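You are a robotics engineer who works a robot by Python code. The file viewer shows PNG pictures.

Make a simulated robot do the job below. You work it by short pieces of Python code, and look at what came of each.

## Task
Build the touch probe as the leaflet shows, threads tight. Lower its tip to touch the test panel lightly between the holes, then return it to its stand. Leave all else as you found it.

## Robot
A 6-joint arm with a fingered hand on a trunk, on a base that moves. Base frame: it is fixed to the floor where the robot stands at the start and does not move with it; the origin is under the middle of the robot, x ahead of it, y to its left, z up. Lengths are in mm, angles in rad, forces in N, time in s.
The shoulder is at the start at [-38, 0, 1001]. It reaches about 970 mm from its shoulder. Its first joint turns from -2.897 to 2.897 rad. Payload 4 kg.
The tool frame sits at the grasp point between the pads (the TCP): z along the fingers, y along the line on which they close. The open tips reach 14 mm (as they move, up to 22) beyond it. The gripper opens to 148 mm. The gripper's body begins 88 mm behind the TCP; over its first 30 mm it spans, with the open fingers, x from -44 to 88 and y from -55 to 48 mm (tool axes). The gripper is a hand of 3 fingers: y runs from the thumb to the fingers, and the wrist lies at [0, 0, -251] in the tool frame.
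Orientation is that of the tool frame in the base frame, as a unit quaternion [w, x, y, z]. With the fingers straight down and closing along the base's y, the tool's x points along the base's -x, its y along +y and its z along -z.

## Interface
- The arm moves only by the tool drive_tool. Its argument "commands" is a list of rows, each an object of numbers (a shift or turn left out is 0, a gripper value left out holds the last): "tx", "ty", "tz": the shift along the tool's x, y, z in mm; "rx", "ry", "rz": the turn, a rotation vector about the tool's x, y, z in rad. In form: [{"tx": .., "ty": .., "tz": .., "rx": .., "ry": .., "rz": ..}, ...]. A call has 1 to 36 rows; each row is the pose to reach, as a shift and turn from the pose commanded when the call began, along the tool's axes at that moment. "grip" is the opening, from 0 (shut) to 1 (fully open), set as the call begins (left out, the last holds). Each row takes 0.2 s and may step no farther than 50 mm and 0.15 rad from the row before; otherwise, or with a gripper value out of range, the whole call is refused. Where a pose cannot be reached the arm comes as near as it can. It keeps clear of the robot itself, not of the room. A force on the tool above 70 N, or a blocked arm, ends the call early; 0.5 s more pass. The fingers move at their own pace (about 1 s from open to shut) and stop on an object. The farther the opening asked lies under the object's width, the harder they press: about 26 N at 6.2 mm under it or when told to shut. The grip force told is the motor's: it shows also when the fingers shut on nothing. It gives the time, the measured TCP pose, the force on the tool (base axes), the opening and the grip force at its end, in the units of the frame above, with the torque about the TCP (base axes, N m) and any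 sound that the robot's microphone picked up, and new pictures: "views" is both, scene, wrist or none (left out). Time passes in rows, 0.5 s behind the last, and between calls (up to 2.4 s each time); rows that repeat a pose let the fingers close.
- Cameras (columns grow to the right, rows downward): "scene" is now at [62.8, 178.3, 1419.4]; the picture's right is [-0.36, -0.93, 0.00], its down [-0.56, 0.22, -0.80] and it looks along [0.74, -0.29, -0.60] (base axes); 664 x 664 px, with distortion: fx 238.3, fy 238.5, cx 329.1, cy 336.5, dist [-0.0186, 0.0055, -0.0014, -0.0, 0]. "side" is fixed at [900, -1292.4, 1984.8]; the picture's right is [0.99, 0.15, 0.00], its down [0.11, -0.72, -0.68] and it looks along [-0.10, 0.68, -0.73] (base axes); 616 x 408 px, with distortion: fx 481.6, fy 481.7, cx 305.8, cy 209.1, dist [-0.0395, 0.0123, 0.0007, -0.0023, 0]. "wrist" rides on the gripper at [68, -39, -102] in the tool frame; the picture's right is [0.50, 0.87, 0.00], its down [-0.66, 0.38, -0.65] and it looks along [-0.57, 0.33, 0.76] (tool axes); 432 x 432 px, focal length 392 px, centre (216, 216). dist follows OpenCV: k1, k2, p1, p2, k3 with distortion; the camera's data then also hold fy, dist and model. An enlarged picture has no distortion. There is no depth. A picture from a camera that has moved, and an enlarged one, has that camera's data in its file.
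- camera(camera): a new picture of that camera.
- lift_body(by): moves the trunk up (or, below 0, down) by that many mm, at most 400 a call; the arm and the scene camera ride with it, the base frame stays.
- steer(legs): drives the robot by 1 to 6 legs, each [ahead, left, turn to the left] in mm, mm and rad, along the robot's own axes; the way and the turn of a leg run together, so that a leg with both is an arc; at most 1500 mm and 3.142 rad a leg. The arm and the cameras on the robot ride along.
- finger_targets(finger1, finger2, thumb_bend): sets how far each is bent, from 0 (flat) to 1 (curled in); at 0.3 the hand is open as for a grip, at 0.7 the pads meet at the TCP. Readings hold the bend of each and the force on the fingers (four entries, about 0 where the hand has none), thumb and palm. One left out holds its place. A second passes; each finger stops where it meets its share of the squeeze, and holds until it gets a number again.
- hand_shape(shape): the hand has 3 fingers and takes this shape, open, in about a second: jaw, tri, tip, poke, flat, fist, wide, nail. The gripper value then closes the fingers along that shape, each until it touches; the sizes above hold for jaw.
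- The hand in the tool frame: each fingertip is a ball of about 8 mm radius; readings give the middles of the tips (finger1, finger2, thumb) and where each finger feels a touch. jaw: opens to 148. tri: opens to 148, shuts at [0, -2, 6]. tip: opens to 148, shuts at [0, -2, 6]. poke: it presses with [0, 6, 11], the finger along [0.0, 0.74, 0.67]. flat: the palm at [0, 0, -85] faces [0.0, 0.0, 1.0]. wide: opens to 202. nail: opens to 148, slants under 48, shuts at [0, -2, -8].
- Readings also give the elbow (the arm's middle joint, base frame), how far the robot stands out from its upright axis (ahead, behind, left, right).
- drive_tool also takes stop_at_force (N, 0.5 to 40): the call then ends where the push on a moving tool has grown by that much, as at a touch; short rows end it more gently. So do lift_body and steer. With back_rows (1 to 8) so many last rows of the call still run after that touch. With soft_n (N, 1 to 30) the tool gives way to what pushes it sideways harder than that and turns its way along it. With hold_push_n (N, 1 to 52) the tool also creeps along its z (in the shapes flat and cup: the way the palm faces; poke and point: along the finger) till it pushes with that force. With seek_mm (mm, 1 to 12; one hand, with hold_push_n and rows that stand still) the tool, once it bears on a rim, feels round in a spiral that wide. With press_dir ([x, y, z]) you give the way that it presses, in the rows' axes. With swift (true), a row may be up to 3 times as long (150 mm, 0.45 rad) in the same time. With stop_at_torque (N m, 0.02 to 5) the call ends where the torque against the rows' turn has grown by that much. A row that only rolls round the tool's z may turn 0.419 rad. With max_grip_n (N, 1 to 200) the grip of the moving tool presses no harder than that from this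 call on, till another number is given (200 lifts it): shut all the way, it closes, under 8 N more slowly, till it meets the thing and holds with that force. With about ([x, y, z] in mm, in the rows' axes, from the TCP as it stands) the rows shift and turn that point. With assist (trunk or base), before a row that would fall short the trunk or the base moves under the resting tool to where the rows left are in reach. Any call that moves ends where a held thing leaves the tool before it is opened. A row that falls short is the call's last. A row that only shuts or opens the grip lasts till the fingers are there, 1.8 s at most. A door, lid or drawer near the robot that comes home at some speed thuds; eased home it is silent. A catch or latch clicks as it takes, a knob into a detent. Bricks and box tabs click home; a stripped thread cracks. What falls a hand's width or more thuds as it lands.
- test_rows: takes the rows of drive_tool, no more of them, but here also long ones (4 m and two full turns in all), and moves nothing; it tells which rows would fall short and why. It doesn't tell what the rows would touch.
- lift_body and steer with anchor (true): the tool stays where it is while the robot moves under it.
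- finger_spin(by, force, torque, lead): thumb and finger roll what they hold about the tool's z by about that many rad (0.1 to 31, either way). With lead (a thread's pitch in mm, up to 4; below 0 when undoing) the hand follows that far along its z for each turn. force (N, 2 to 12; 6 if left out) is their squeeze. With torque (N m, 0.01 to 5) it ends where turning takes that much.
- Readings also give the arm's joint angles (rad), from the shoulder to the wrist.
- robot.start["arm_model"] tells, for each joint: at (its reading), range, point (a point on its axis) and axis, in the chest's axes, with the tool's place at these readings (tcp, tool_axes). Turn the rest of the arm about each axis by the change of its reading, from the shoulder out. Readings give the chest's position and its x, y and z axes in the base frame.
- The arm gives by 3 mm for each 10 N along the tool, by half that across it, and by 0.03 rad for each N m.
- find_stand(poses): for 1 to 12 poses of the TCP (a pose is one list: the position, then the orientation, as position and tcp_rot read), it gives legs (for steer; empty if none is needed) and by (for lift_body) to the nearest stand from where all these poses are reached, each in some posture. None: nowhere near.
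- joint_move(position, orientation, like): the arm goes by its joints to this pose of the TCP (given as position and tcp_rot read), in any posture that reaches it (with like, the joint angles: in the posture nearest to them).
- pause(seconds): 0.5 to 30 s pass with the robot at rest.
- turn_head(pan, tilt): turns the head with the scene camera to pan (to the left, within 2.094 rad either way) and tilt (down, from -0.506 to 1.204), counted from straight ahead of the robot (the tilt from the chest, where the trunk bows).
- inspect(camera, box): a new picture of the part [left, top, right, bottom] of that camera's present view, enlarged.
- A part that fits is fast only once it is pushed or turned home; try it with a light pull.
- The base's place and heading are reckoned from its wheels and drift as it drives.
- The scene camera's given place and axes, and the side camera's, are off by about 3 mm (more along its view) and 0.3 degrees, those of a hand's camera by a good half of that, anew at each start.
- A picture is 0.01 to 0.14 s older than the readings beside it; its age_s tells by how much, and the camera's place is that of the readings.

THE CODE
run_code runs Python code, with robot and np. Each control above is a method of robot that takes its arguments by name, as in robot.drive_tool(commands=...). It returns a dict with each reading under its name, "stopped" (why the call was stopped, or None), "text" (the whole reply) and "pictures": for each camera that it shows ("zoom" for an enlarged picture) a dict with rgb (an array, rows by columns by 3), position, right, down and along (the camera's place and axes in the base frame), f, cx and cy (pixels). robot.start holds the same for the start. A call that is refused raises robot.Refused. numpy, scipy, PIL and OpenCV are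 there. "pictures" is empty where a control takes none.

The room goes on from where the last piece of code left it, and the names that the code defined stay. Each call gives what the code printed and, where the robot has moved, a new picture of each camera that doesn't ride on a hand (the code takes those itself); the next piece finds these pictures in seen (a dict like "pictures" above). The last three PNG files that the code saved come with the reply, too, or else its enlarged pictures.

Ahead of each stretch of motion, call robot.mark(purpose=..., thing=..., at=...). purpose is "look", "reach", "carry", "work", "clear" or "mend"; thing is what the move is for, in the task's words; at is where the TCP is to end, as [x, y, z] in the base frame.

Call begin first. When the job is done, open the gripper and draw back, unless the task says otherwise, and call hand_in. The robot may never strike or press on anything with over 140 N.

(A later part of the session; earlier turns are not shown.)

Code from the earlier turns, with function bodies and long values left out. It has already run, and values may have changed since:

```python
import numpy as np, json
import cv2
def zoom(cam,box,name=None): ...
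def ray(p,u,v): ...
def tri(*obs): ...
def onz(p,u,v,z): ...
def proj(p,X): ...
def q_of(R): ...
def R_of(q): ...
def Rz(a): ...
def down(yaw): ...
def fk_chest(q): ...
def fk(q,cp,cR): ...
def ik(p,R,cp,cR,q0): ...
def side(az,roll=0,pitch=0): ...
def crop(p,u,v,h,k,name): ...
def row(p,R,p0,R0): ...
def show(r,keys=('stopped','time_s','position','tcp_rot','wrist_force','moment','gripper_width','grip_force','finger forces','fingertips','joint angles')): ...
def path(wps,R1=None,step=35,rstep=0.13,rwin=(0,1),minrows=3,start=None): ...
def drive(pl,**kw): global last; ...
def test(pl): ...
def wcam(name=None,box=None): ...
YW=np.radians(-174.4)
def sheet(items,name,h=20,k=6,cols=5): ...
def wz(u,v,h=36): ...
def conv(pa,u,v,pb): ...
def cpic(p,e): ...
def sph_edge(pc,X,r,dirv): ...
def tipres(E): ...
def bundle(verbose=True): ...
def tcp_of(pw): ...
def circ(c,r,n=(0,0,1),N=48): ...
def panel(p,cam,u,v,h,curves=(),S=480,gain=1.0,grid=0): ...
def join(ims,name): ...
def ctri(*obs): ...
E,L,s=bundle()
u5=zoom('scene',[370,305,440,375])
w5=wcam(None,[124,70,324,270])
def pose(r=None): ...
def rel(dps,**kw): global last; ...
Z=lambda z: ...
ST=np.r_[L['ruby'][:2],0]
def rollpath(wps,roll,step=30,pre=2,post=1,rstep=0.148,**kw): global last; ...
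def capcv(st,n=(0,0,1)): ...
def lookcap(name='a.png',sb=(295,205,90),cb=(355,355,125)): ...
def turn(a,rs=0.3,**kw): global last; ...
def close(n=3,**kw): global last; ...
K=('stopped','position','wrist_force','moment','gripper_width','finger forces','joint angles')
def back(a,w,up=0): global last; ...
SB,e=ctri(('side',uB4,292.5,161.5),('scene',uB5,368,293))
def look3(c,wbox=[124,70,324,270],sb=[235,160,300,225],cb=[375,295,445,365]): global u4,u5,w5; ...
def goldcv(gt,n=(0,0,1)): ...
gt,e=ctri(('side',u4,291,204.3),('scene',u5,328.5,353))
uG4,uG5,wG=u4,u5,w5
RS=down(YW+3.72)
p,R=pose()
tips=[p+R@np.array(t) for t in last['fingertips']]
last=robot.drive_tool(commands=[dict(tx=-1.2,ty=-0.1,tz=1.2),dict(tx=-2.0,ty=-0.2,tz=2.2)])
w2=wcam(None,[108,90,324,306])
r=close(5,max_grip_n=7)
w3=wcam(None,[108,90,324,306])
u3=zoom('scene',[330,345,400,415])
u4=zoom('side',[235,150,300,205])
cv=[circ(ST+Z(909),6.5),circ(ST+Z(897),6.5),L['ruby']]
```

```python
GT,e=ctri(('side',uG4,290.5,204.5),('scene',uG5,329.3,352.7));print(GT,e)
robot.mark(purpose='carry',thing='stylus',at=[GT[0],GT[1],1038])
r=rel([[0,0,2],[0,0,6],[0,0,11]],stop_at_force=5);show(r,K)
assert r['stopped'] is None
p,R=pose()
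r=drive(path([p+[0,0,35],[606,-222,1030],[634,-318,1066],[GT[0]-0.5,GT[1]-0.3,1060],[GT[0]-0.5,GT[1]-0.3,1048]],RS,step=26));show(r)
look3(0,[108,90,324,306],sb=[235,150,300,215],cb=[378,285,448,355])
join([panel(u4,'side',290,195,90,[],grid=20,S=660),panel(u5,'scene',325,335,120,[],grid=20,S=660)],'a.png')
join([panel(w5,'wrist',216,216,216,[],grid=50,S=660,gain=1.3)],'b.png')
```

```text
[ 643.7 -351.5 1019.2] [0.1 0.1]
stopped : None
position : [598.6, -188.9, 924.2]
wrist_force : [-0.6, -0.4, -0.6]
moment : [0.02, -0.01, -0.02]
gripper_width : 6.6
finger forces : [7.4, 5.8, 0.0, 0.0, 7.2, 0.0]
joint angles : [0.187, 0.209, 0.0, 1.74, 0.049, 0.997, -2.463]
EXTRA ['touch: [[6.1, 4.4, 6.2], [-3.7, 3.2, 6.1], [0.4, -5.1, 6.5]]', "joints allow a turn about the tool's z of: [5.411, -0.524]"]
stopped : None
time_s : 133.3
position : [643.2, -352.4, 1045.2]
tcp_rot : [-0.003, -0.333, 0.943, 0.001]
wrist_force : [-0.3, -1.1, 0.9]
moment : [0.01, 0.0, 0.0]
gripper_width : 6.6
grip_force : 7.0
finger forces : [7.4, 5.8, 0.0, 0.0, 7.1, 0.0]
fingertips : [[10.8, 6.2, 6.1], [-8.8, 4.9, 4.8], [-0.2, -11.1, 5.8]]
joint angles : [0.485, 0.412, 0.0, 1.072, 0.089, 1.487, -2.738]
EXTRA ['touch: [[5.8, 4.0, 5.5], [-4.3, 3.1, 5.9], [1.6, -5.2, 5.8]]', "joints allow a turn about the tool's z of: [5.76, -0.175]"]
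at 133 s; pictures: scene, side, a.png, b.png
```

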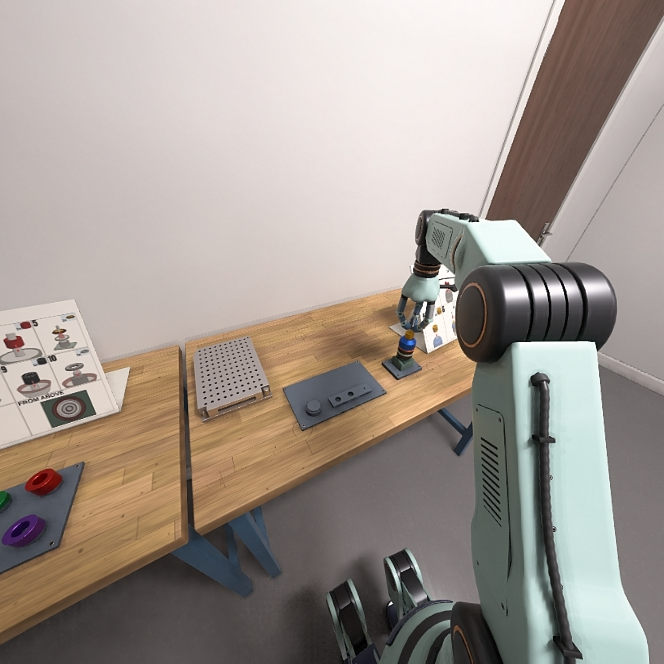

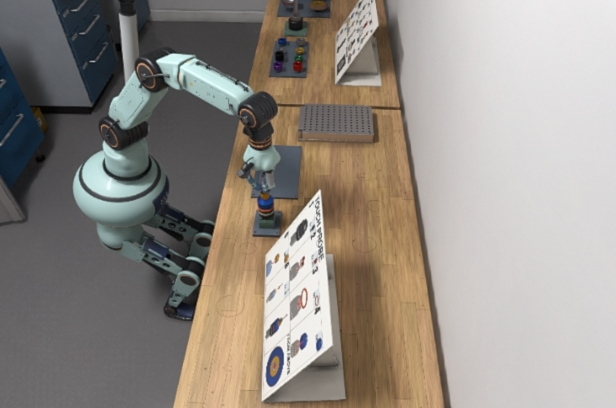

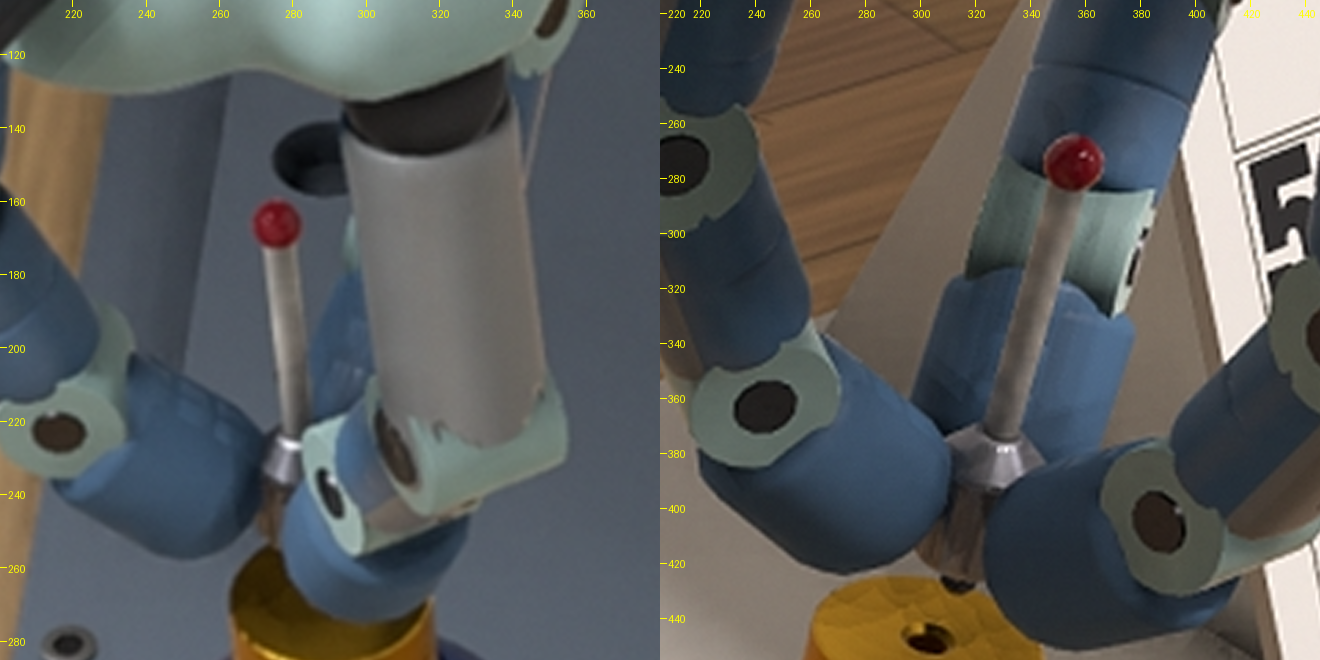

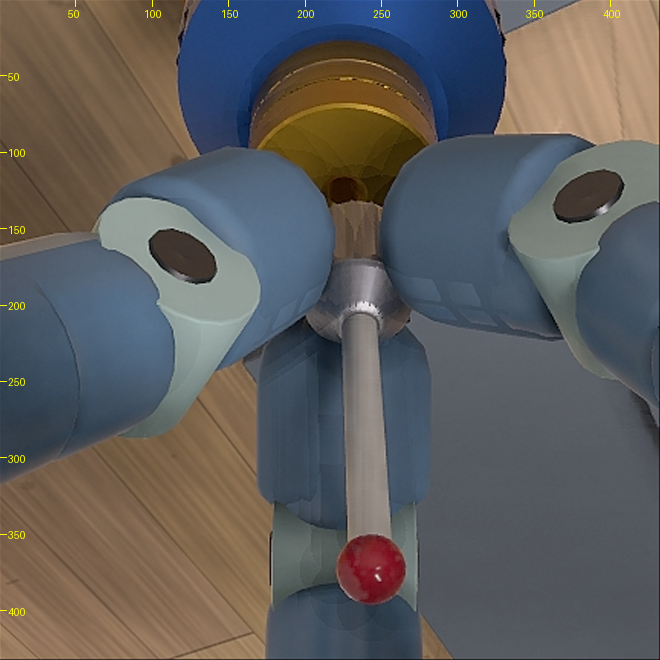

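```python
rb,e=ctri(('side',u4,275.6,166.2),('scene',u5,355.4,274));print('ruby',rb,e)
ft,e=ctri(('side',u4,281,225.5),('scene',u5,329.6,374));print('foot',ft,e)
ax=(rb-ft)/np.linalg.norm(rb-ft);print(ax*1000,np.linalg.norm(rb-ft))
p,R=pose();print(p,R.T@(rb-p),R.T@(ft-p))
def stycv(rb,ax): return [circ(rb-38.4*ax,6.3,ax),circ(rb-50.3*ax,6.3,ax),circ(rb-55*ax,2,ax,16),np.array([rb-t*ax for t in np.arange(0,56,3)])]
cv=stycv(rb,ax)+[circ(GT,3,N=16),circ(GT-Z(.3),12.4)]
join([panel(u4,'side',285,222,65,cv,grid=20,S=660),panel(u5,'scene',318,405,55,cv,grid=20,S=660,gain=1.4)],'a.png')
join([panel(w5,'wrist',230,160,100,cv,grid=50,S=660,gain=1.5)],'b.png')
print('pin end',rb-55*ax,'hole',GT)
```

```text
ruby [ 641.1 -352.6 1082.1] [0. 0.]
foot [ 641.4 -353.2 1046.9] [0.1 0.1]
[ -8.52  17.04 999.82] 35.20639146518693
[ 643.7  -352.31 1045.22] [  2.37   1.54 -36.86] [ 2.35  0.76 -1.66]
pin end [ 641.57 -353.54 1027.11] hole [ 643.7 -351.5 1019.2]
at 133 s; pictures: a.png, b.png
```

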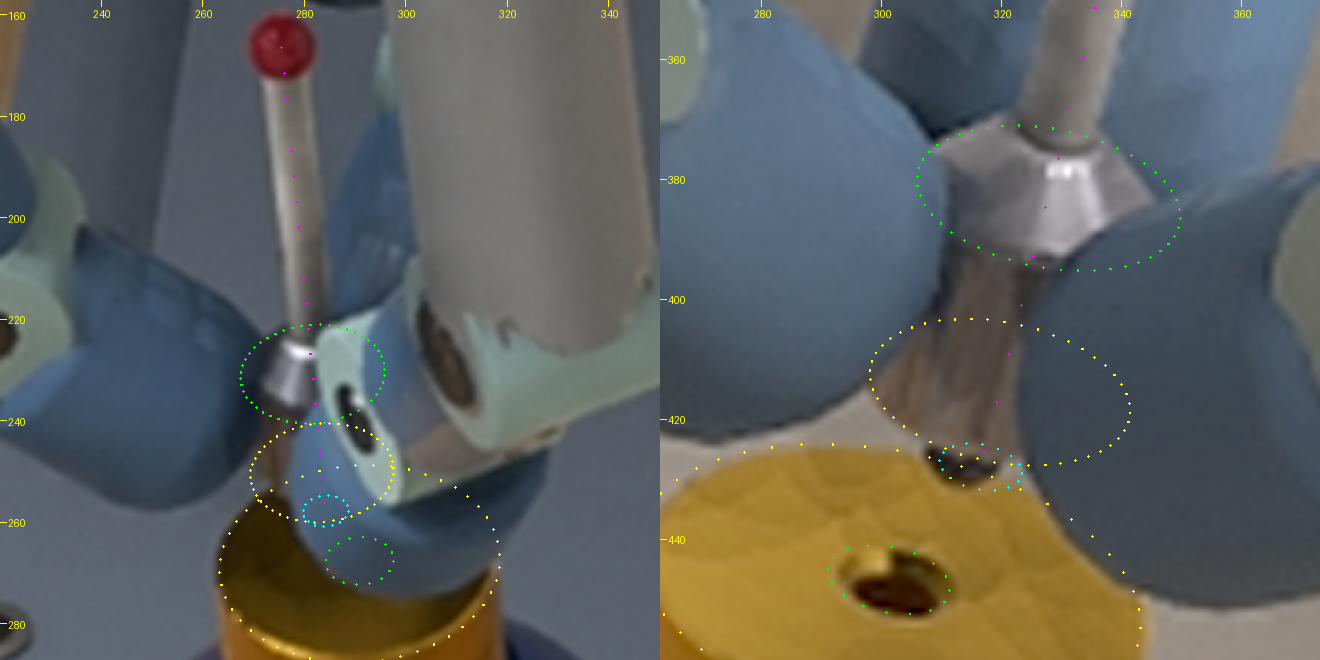

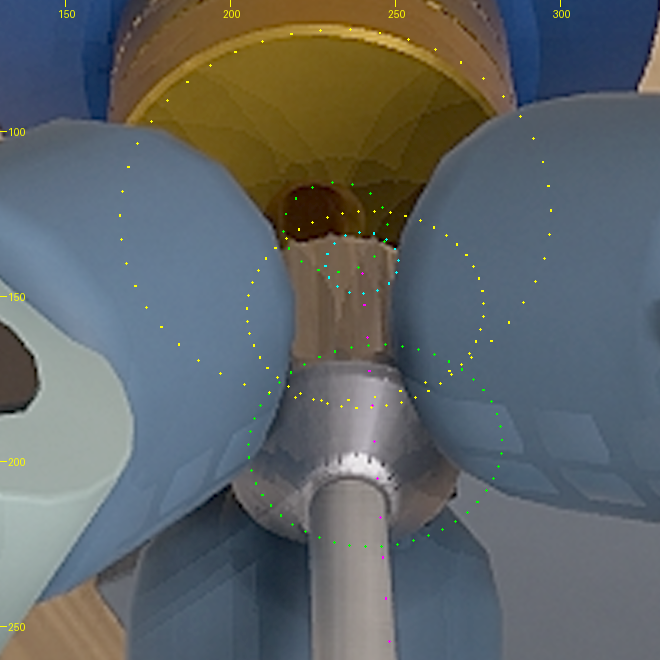

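```python
r=rel([[1.2,0.6,-2],[1.9,1.0,-4.5],[1.9,1.0,-6]]);show(r,K)
look3(0,[170,110,278,218],sb=[235,150,300,215],cb=[378,285,448,355])
cv=[circ(GT,3,N=16),np.array([GT+Z(t) for t in np.arange(0,60,2)])]
join([panel(u4,'side',285,222,65,cv,grid=20,S=660),panel(u5,'scene',312,420,45,cv,grid=10,S=660,gain=1.5)],'a.png')
join([panel(w5,'wrist',216,216,216,[],grid=50,S=660,gain=1.5)],'b.png')
```

```text
stopped : None
position : [644.5, -351.6, 1039.8]
wrist_force : [-1.2, -0.3, -1.1]
moment : [0.01, -0.02, -0.01]
gripper_width : 6.6
finger forces : [7.4, 5.8, 0.1, 0.0, 7.3, 0.0]
joint angles : [0.48, 0.415, 0.0, 1.084, 0.087, 1.471, -2.735]
EXTRA ['touch: [[6.1, 4.2, 6.1], [-3.8, 2.3, 6.1], [1.1, -5.2, 6.3]]', "joints allow a turn about the tool's z of: [5.76, -0.175]"]
at 134 s; pictures: scene, side, a.png, b.png
```

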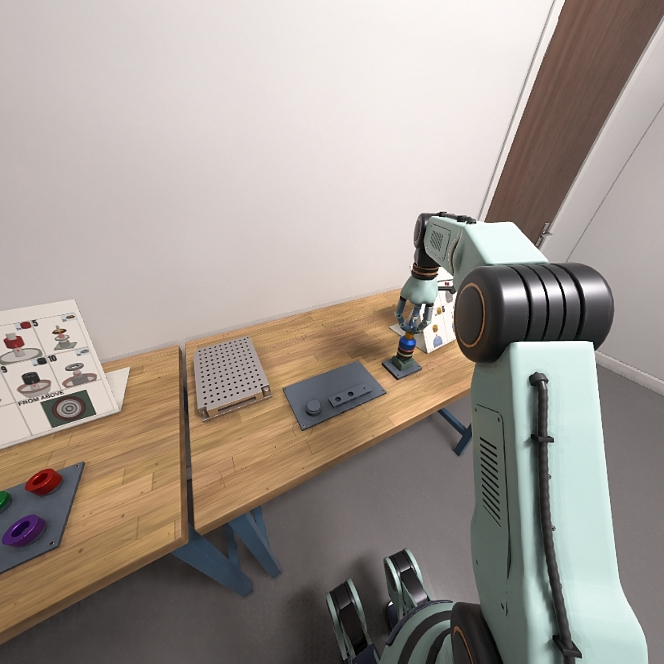

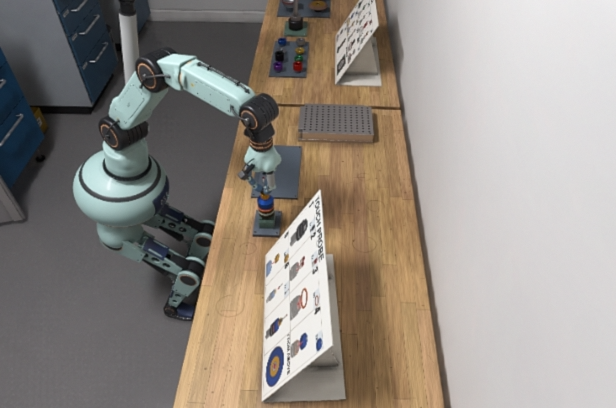

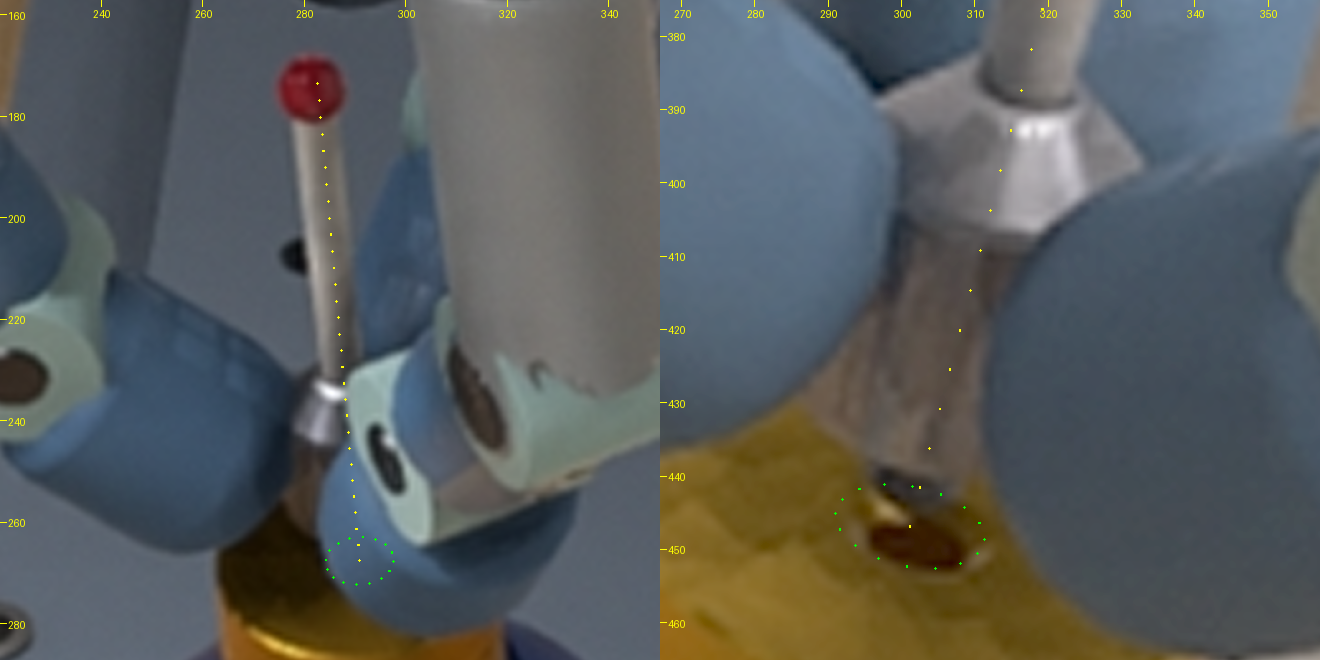

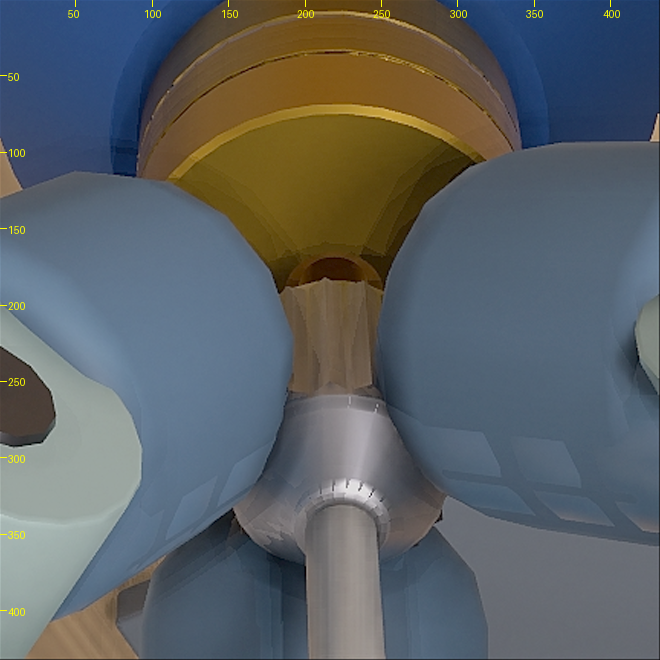

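```python
r=rel([[0.2,-0.4,-z] for z in np.arange(0.8,8.1,0.8)],stop_at_force=2.5);show(r,K+('fingertips',))
def looksty(name='a.png'):
    look3(0,[170,110,278,218],sb=[235,150,300,215],cb=[378,285,448,355])
    cv=[np.array([GT+Z(t) for t in np.arange(0,60,5)])]
    join([panel(u4,'side',287,227,65,cv,grid=20,S=520),panel(u5,'scene',318,375,100,cv,grid=20,S=520,gain=1.3),panel(w5,'wrist',216,216,216,[],grid=50,S=520,gain=1.4)],name)
def ruby(p,cam,guess,h=14):
    u,v=proj(cpic(p,E[cam]),guess)-0.5
    a=p['rgb'].astype(float);yy,xx=np.mgrid[:a.shape[0],:a.shape[1]]
    m=(a[...,0]>1.9*a[...,1])&(a[...,0]>1.6*a[...,2])&(a[...,0]>35)&(np.hypot(xx-u,yy-v)<h*2)
    if m.sum()<30: return None
    pts=np.c_[xx[m],yy[m]].astype(np.float32);(x,y),rr=cv2.minEnclosingCircle(pts)
    return x,y,rr
def ruby3(guess):
    a=ruby(u4,'side',guess);b=ruby(u5,'scene',guess,18)
    print('ruby px',np.round(a,1) if a else a,np.round(b,1) if b else b)
    if a and b: return ctri(('side',u4,a[0],a[1]),('scene',u5,b[0],b[1]))
    if b:
        o,d=ray(cpic(u5,E['scene']),b[0]+.5,b[1]+.5);t=((GT-o)[:2]@d[:2])/(d[:2]@d[:2]);return (o+t*d).round(1),'scene only'
looksty();print(ruby3(GT+Z(53)))
```

```text
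stopped : stopped in row 6: the force on the tool changed by as much as was asked; the commanded pose now lies on the row's line, as far along as the tool got
position : [646.2, -350.5, 1037.8]
wrist_force : [0.6, 0.4, -1.2]
moment : [-0.01, 0.01, -0.02]
gripper_width : 6.5
finger forces : [7.2, 5.1, 0.1, 0.0, 7.0, 0.0]
joint angles : [0.48, 0.415, 0.0, 1.093, 0.087, 1.463, -2.735]
fingertips : [[10.8, 6.2, 6.1], [-8.8, 6.0, 5.8], [-0.2, -11.1, 5.8]]
EXTRA ['touch: [[6.3, 3.7, 5.6], [-4.3, 3.3, 5.9], [0.7, -4.5, 6.2]]', "joints allow a turn about the tool's z of: [5.76, -0.175]", "stopped in row 6: the force on the tool changed by as much as was asked; the commanded pose now lies on the row's line, as far along as the tool got"]
ruby px [282.8 180.8   6.1] [339.  299.3   9.8]
(array([ 643.4, -351.3, 1072.5]), array([0., 0.]))
at 136 s; pictures: scene, side, a.png
```

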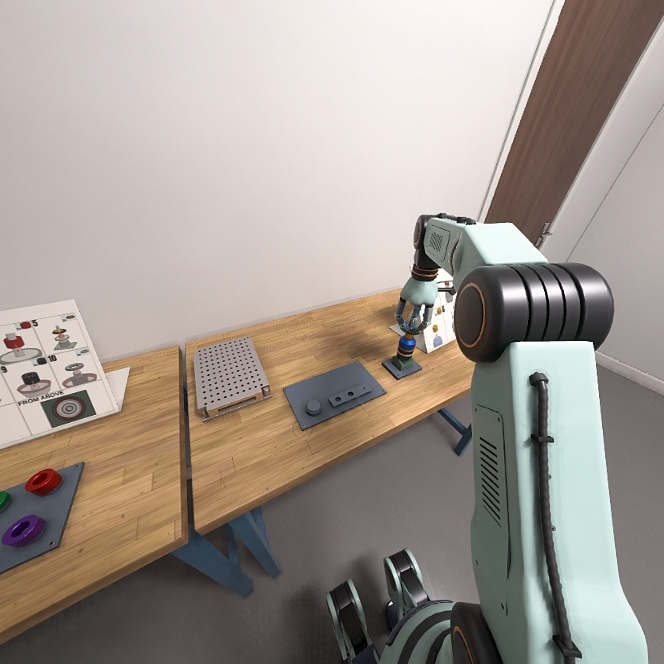

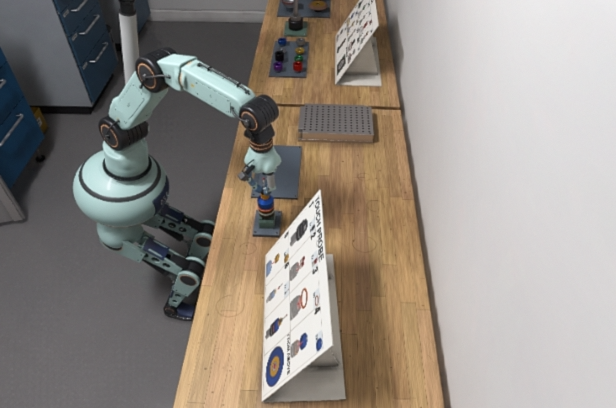

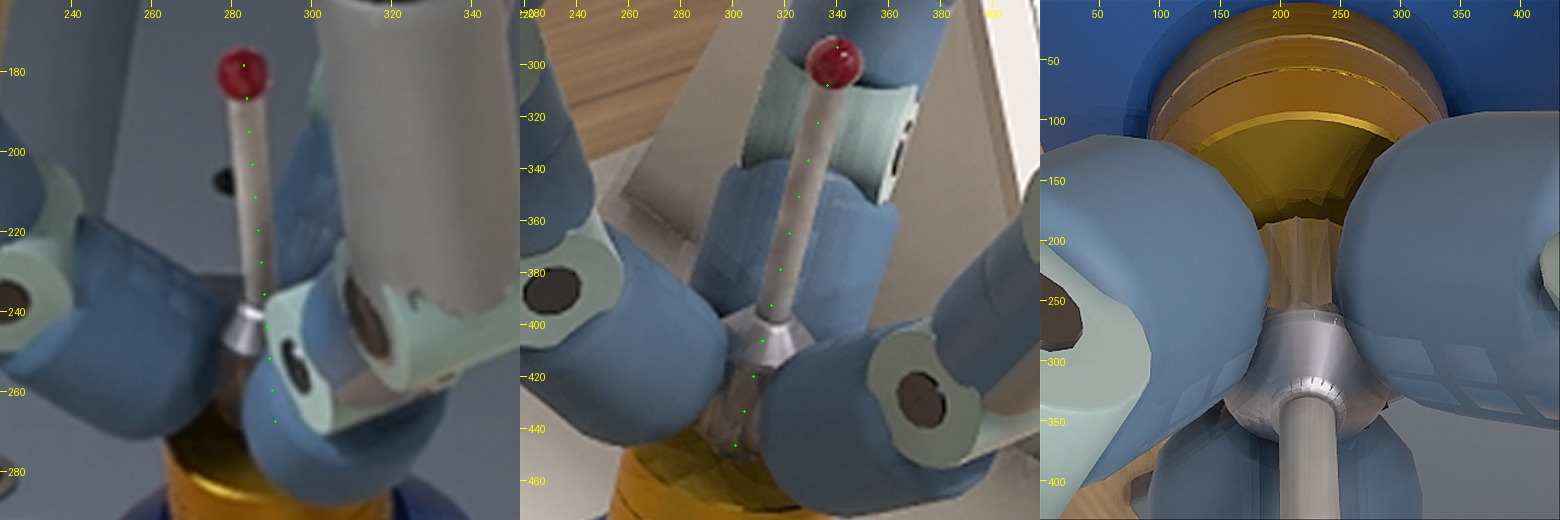

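```python
robot.mark(purpose='work',thing='stylus',at=[GT[0],GT[1],1035])
r=turn(5.6,0.33,hold_push_n=2.5,stop_at_torque=0.12);show(r,K+('fingertips',))
looksty();print(ruby3(GT+Z(52)))
```

```text
stopped : None
position : [645.6, -352.2, 1035.7]
wrist_force : [0.0, 0.2, 2.9]
moment : [-0.02, 0.03, 0.03]
gripper_width : 6.6
finger forces : [7.6, 6.1, 0.1, 0.0, 7.0, 0.0]
joint angles : [0.482, 0.417, 0.0, 1.093, 0.093, 1.461, 2.864]
fingertips : [[10.8, 6.2, 6.1], [-8.8, 6.0, 5.8], [-0.2, -11.1, 5.8]]
EXTRA ['touch: [[5.9, 3.4, 5.0], [-4.0, 3.3, 6.3], [1.0, -5.4, 6.0]]', "joints allow a turn about the tool's z of: [0.0, -5.76]"]
ruby px None [337.4 298.4   9.7]
(array([ 644. , -351.1, 1072.4]), 'scene only')
at 140 s; pictures: scene, side, a.png
```

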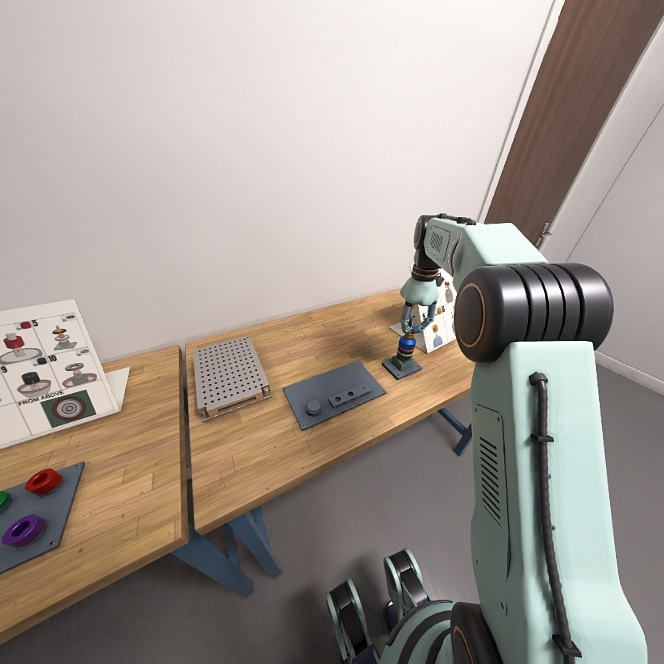

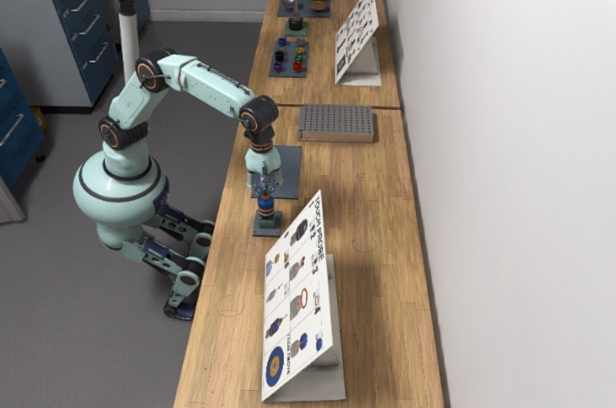

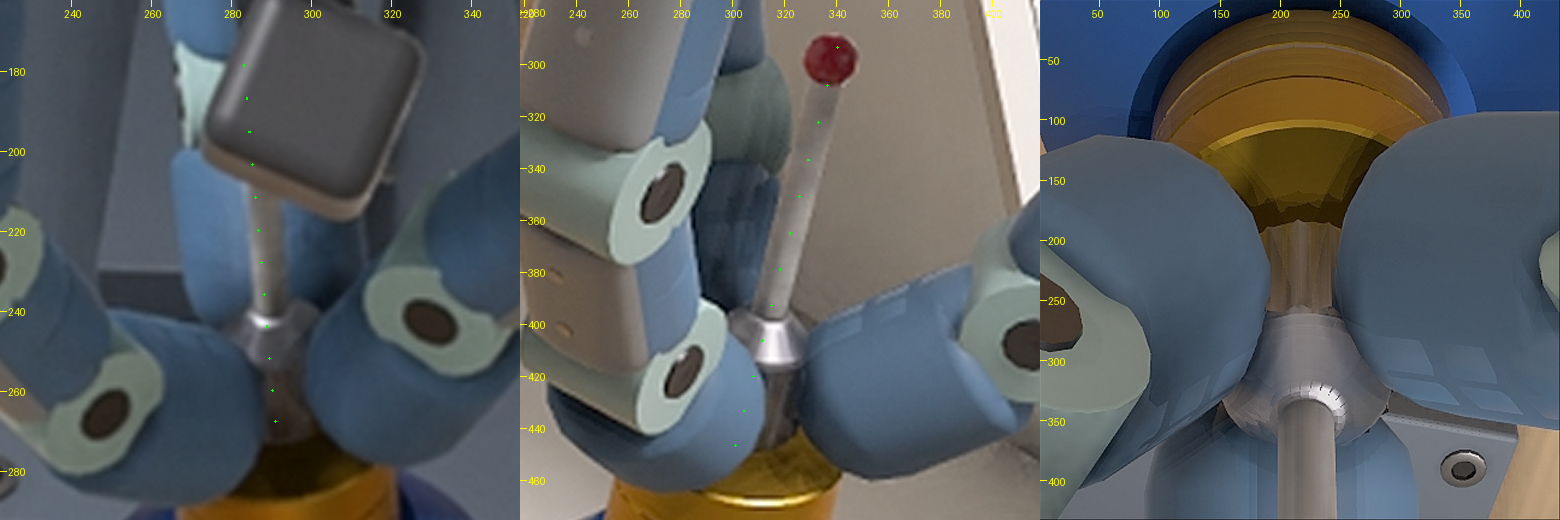

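```python
def back(a,w,up=0,dxy=(0,0)):
    """open, then swing back; a small shift rides in the first row"""
    global last
    R=R_of(last['tcp_rot']);t=R.T@np.array([dxy[0],dxy[1],up],float)
    T=dict(tx=float(t[0]),ty=float(t[1]),tz=float(t[2]))
    n=int(np.ceil(abs(a)/0.41))+1
    v=np.r_[0.5,np.ones(n-2),0.5];ww=np.cumsum(v)/v.sum()
    last=robot.drive_tool(commands=[T]+[dict(T,rz=float(-a*x)) for x in ww],grip=w/148);return last
r=back(5.6,24,up=1.2,dxy=(-1.0,0));show(r,K+('fingertips',))
looksty();print(ruby3(GT+Z(52)),pose()[0])
```

```text
stopped : None
position : [645.0, -350.7, 1037.2]
wrist_force : [-0.1, -0.5, -0.1]
moment : [0.03, 0.02, -0.03]
gripper_width : 22.9
finger forces : [0.0, 0.1, 0.0, 0.0, 0.0, 0.0]
joint angles : [0.48, 0.417, 0.0, 1.091, 0.089, 1.466, -2.737]
fingertips : [[16.8, 10.1, 6.5], [-17.3, 10.0, 6.6], [0.7, -19.9, 6.4]]
EXTRA ["joints allow a turn about the tool's z of: [5.76, -0.175]"]
ruby px [281.7 182.1   6.1] [340.2 301.5   9.9]
(array([ 643. , -351.5, 1071.9]), array([0.1, 0.1])) [ 644.82 -351.16 1037.17]
at 144 s; pictures: scene, side, a.png
```

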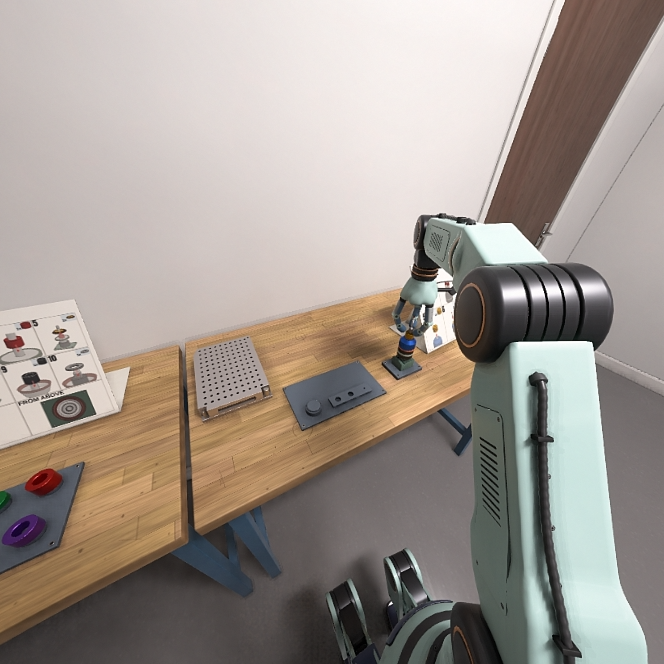

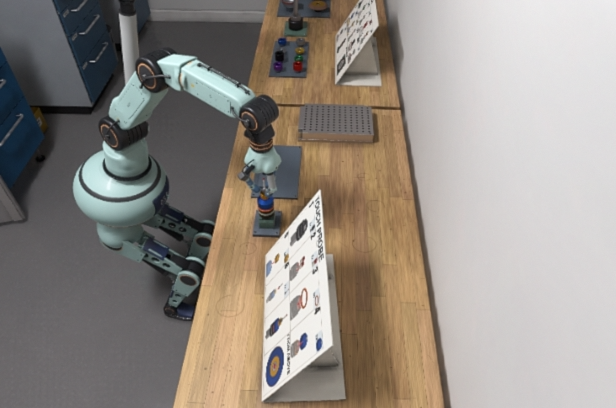

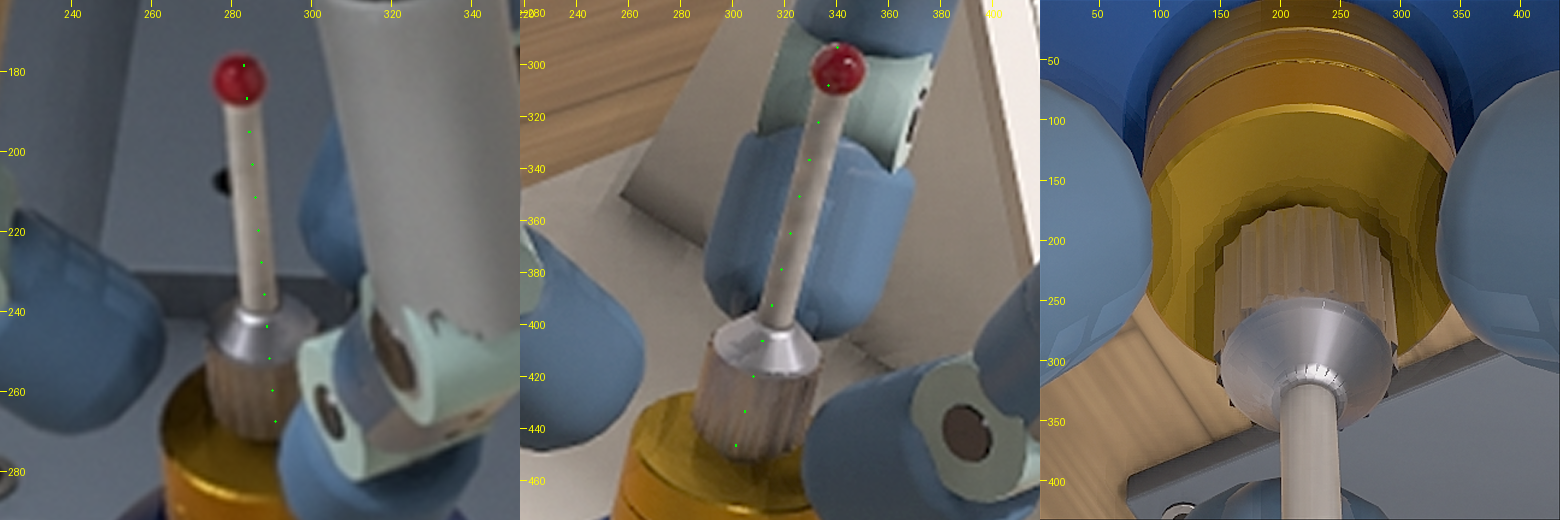

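```python
r=rel([[-1.1,-0.1,0]]*3,grip=0,max_grip_n=7.9);show(r,('gripper_width','finger forces','fingertips'))
for i in range(2):
    r=turn(5.6,0.38,hold_push_n=2.5,stop_at_torque=0.12);show(r,('stopped','position','wrist_force','moment','finger forces'))
    if r['stopped']: break
    r=back(5.6,23,up=1.0)
    looksty();print(ruby3(GT+Z(52)),pose()[0])
    if i==0: r=close(2,max_grip_n=9)
```

```text
gripper_width : 6.8
finger forces : [3.8, 2.9, 0.1, 0.0, 3.8, 0.0]
fingertips : [[9.3, 6.5, 6.9], [-10.6, 6.6, 5.4], [-0.8, -11.2, 5.2]]
EXTRA ['mean force: [-0.06, -0.26, 0.74]', 'touch: [[5.3, 2.5, 5.5], [-4.9, 4.7, 6.1], [-0.7, -5.2, 6.4]]', "joints allow a turn about the tool's z of: [5.76, -0.175]"]
stopped : None
position : [643.4, -352.1, 1035.8]
wrist_force : [-0.1, -0.7, 2.8]
moment : [0.0, -0.02, 0.04]
finger forces : [8.0, 6.8, 0.1, 0.1, 8.9, 0.0]
EXTRA ['touch: [[4.8, 3.1, 6.9], [-5.0, 3.0, 6.1], [-1.7, -5.0, 6.3]]', "joints allow a turn about the tool's z of: [0.0, -5.76]"]
ruby px [282.2 183.1   6.2] [339.4 303.6  10. ]
(array([ 643. , -351.4, 1071.2]), array([0.1, 0.1])) [ 644.76 -350.71 1035.67]
stopped : None
position : [643.3, -351.7, 1034.2]
wrist_force : [1.1, -0.6, 3.3]
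moment : [0.01, -0.02, -0.01]
finger forces : [8.5, 7.8, 0.0, 0.1, 9.2, 0.1]
EXTRA ['touch: [[6.3, 4.3, 5.0], [-4.6, 3.8, 5.4], [2.0, -3.4, 6.1]]', "joints allow a turn about the tool's z of: [0.0, -5.76]"]
ruby px [282.7 184.    6.1] [338. 305.  10.]
(array([ 643.2, -351.3, 1070.5]), array([0., 0.])) [ 644.55 -352.05 1034.63]
at 161 s; pictures: scene, side, a.png
```

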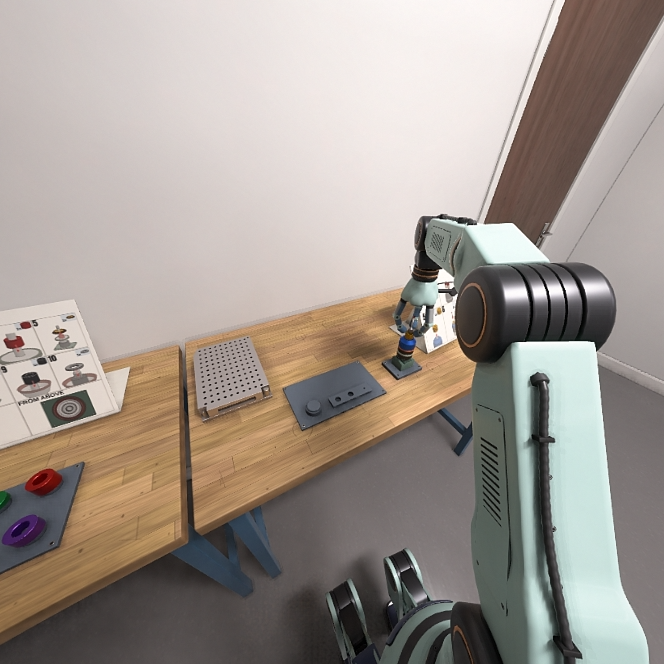

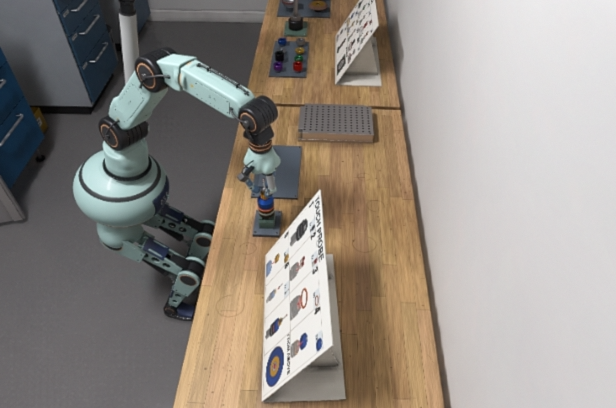

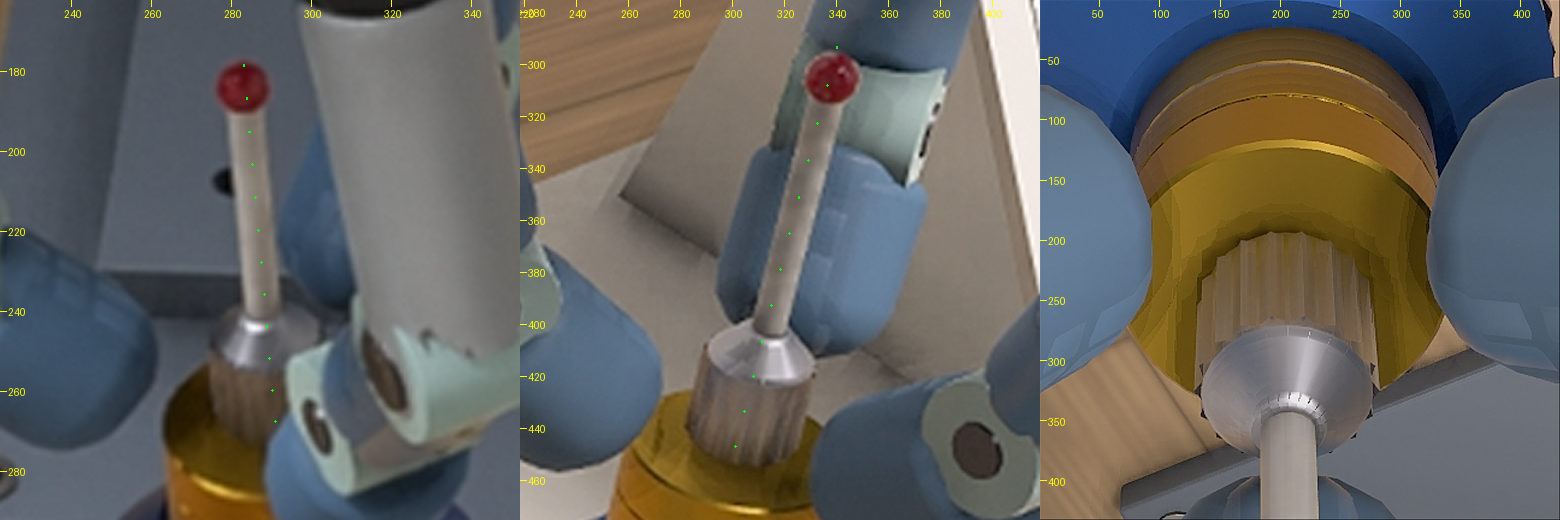

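```python
r=rel([[0,0,0.8]]*2,grip=0,max_grip_n=15)
r=turn(5.6,0.3,hold_push_n=2.5,stop_at_torque=0.1);show(r,K+('fingertips',))
looksty();print(ruby3(GT+Z(51)),pose()[0])
```

```text
stopped : None
position : [643.2, -350.8, 1034.8]
wrist_force : [1.1, -0.5, 3.1]
moment : [0.0, -0.02, 0.0]
gripper_width : 8.5
finger forces : [13.3, 13.8, 0.0, 0.1, 13.2, 0.0]
joint angles : [0.483, 0.408, 0.0, 1.115, 0.093, 1.445, 2.862]
fingertips : [[9.0, 5.1, 4.9], [-9.8, 3.9, 5.4], [0.4, -11.2, 5.0]]
EXTRA ['touch: [[4.5, 1.7, 4.5], [-5.8, 3.2, 4.4], [-0.9, -6.3, 5.0]]', "joints allow a turn about the tool's z of: [0.0, -5.76]"]
ruby px None [337.7 308.    9.8]
(array([ 643.4, -351.8, 1069.3]), 'scene only') [ 643.39 -351.76 1034.08]
at 167 s; pictures: scene, side, a.png
```

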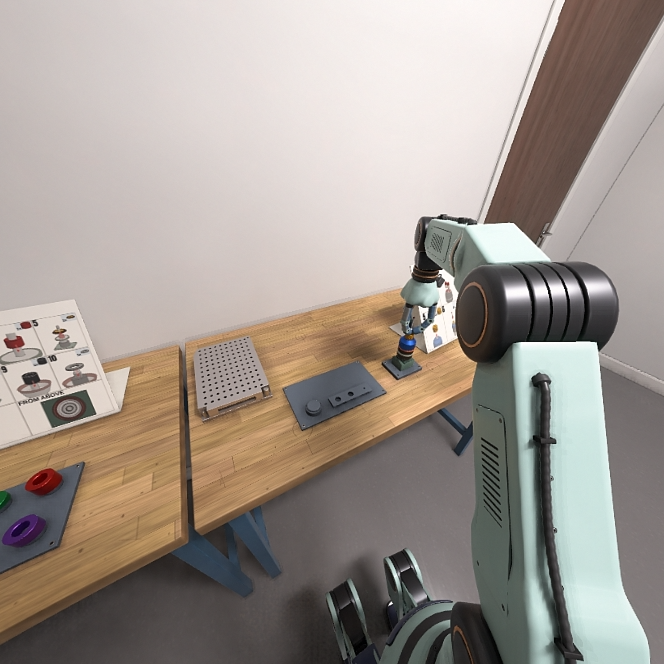

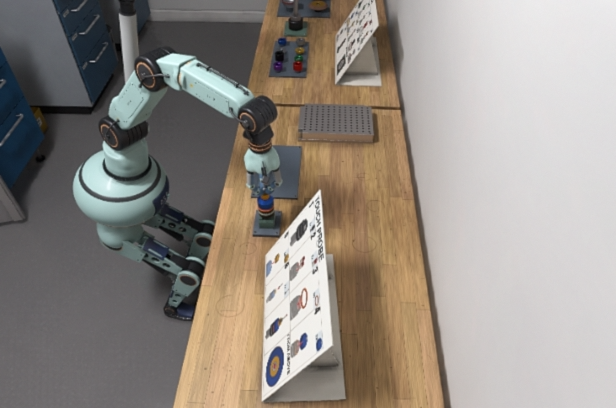

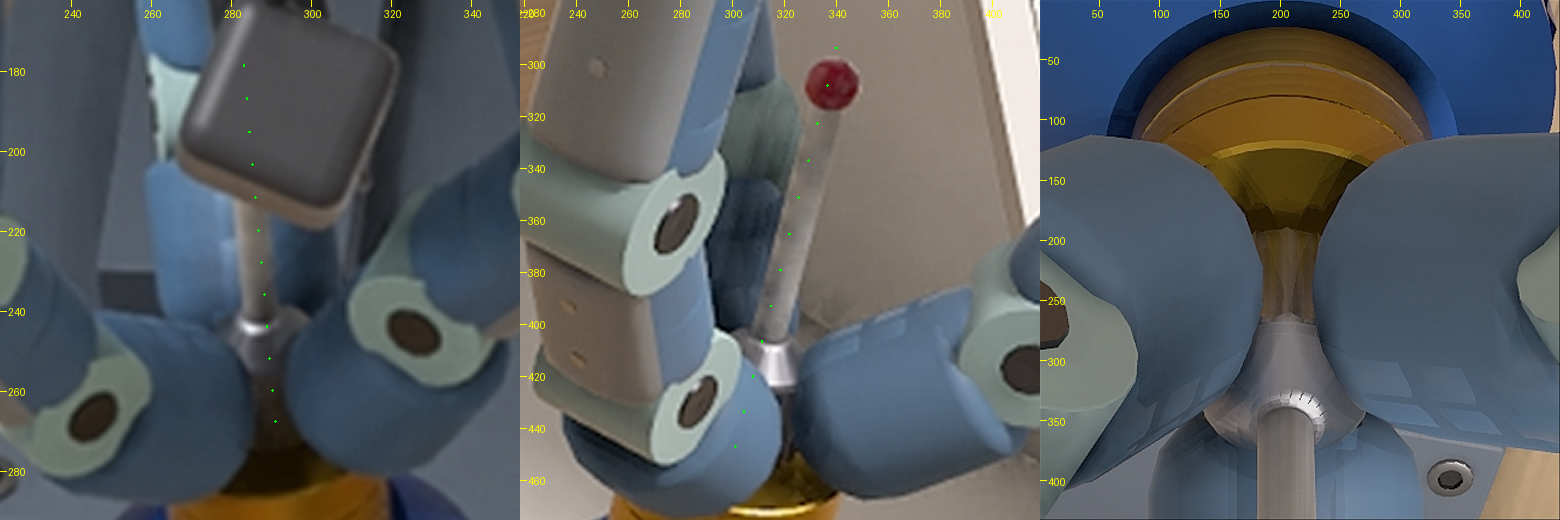

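```python
r=back(5.6,23,up=1.5)
looksty('b.png');print(ruby3(GT+Z(51)),pose()[0])
r=close(2,max_grip_n=18)
r=turn(5.6,0.22,hold_push_n=2.5,stop_at_torque=0.1);show(r,K+('fingertips',))
looksty();print(ruby3(GT+Z(51)),pose()[0])
```

```text
ruby px [282.6 185.    6.2] [337.7 306.8   9.8]
(array([ 643.2, -351.3, 1070. ]), array([0., 0.])) [ 643.73 -352.24 1035.01]
stopped : stopped in row 21: the torque grew by the amount asked; the commanded pose is now the measured one
position : [643.2, -350.9, 1033.0]
wrist_force : [2.3, -0.4, 0.9]
moment : [0.0, 0.01, 0.06]
gripper_width : 8.2
finger forces : [17.7, 22.0, 0.1, 0.1, 19.3, 0.0]
joint angles : [0.485, 0.412, 0.0, 1.114, 0.098, 1.449, 1.484]
fingertips : [[10.6, -0.2, 3.6], [-6.7, 8.4, 4.8], [-0.2, -10.0, 5.0]]
EXTRA ['touch: [[5.8, 0.8, 3.6], [-4.1, 4.8, 5.1], [0.2, -5.6, 5.7]]', "joints allow a turn about the tool's z of: [1.396, -4.363]", 'stopped in row 21: the torque grew by the amount asked; the commanded pose is now the measured one']
ruby px [281.9 185.7   6.1] [338.5 308.5   9.6]
(array([ 642.9, -351.3, 1069.6]), array([0.1, 0.1])) [ 643.15 -350.92 1033.41]
at 178 s; pictures: scene, side, b.png, a.png
```

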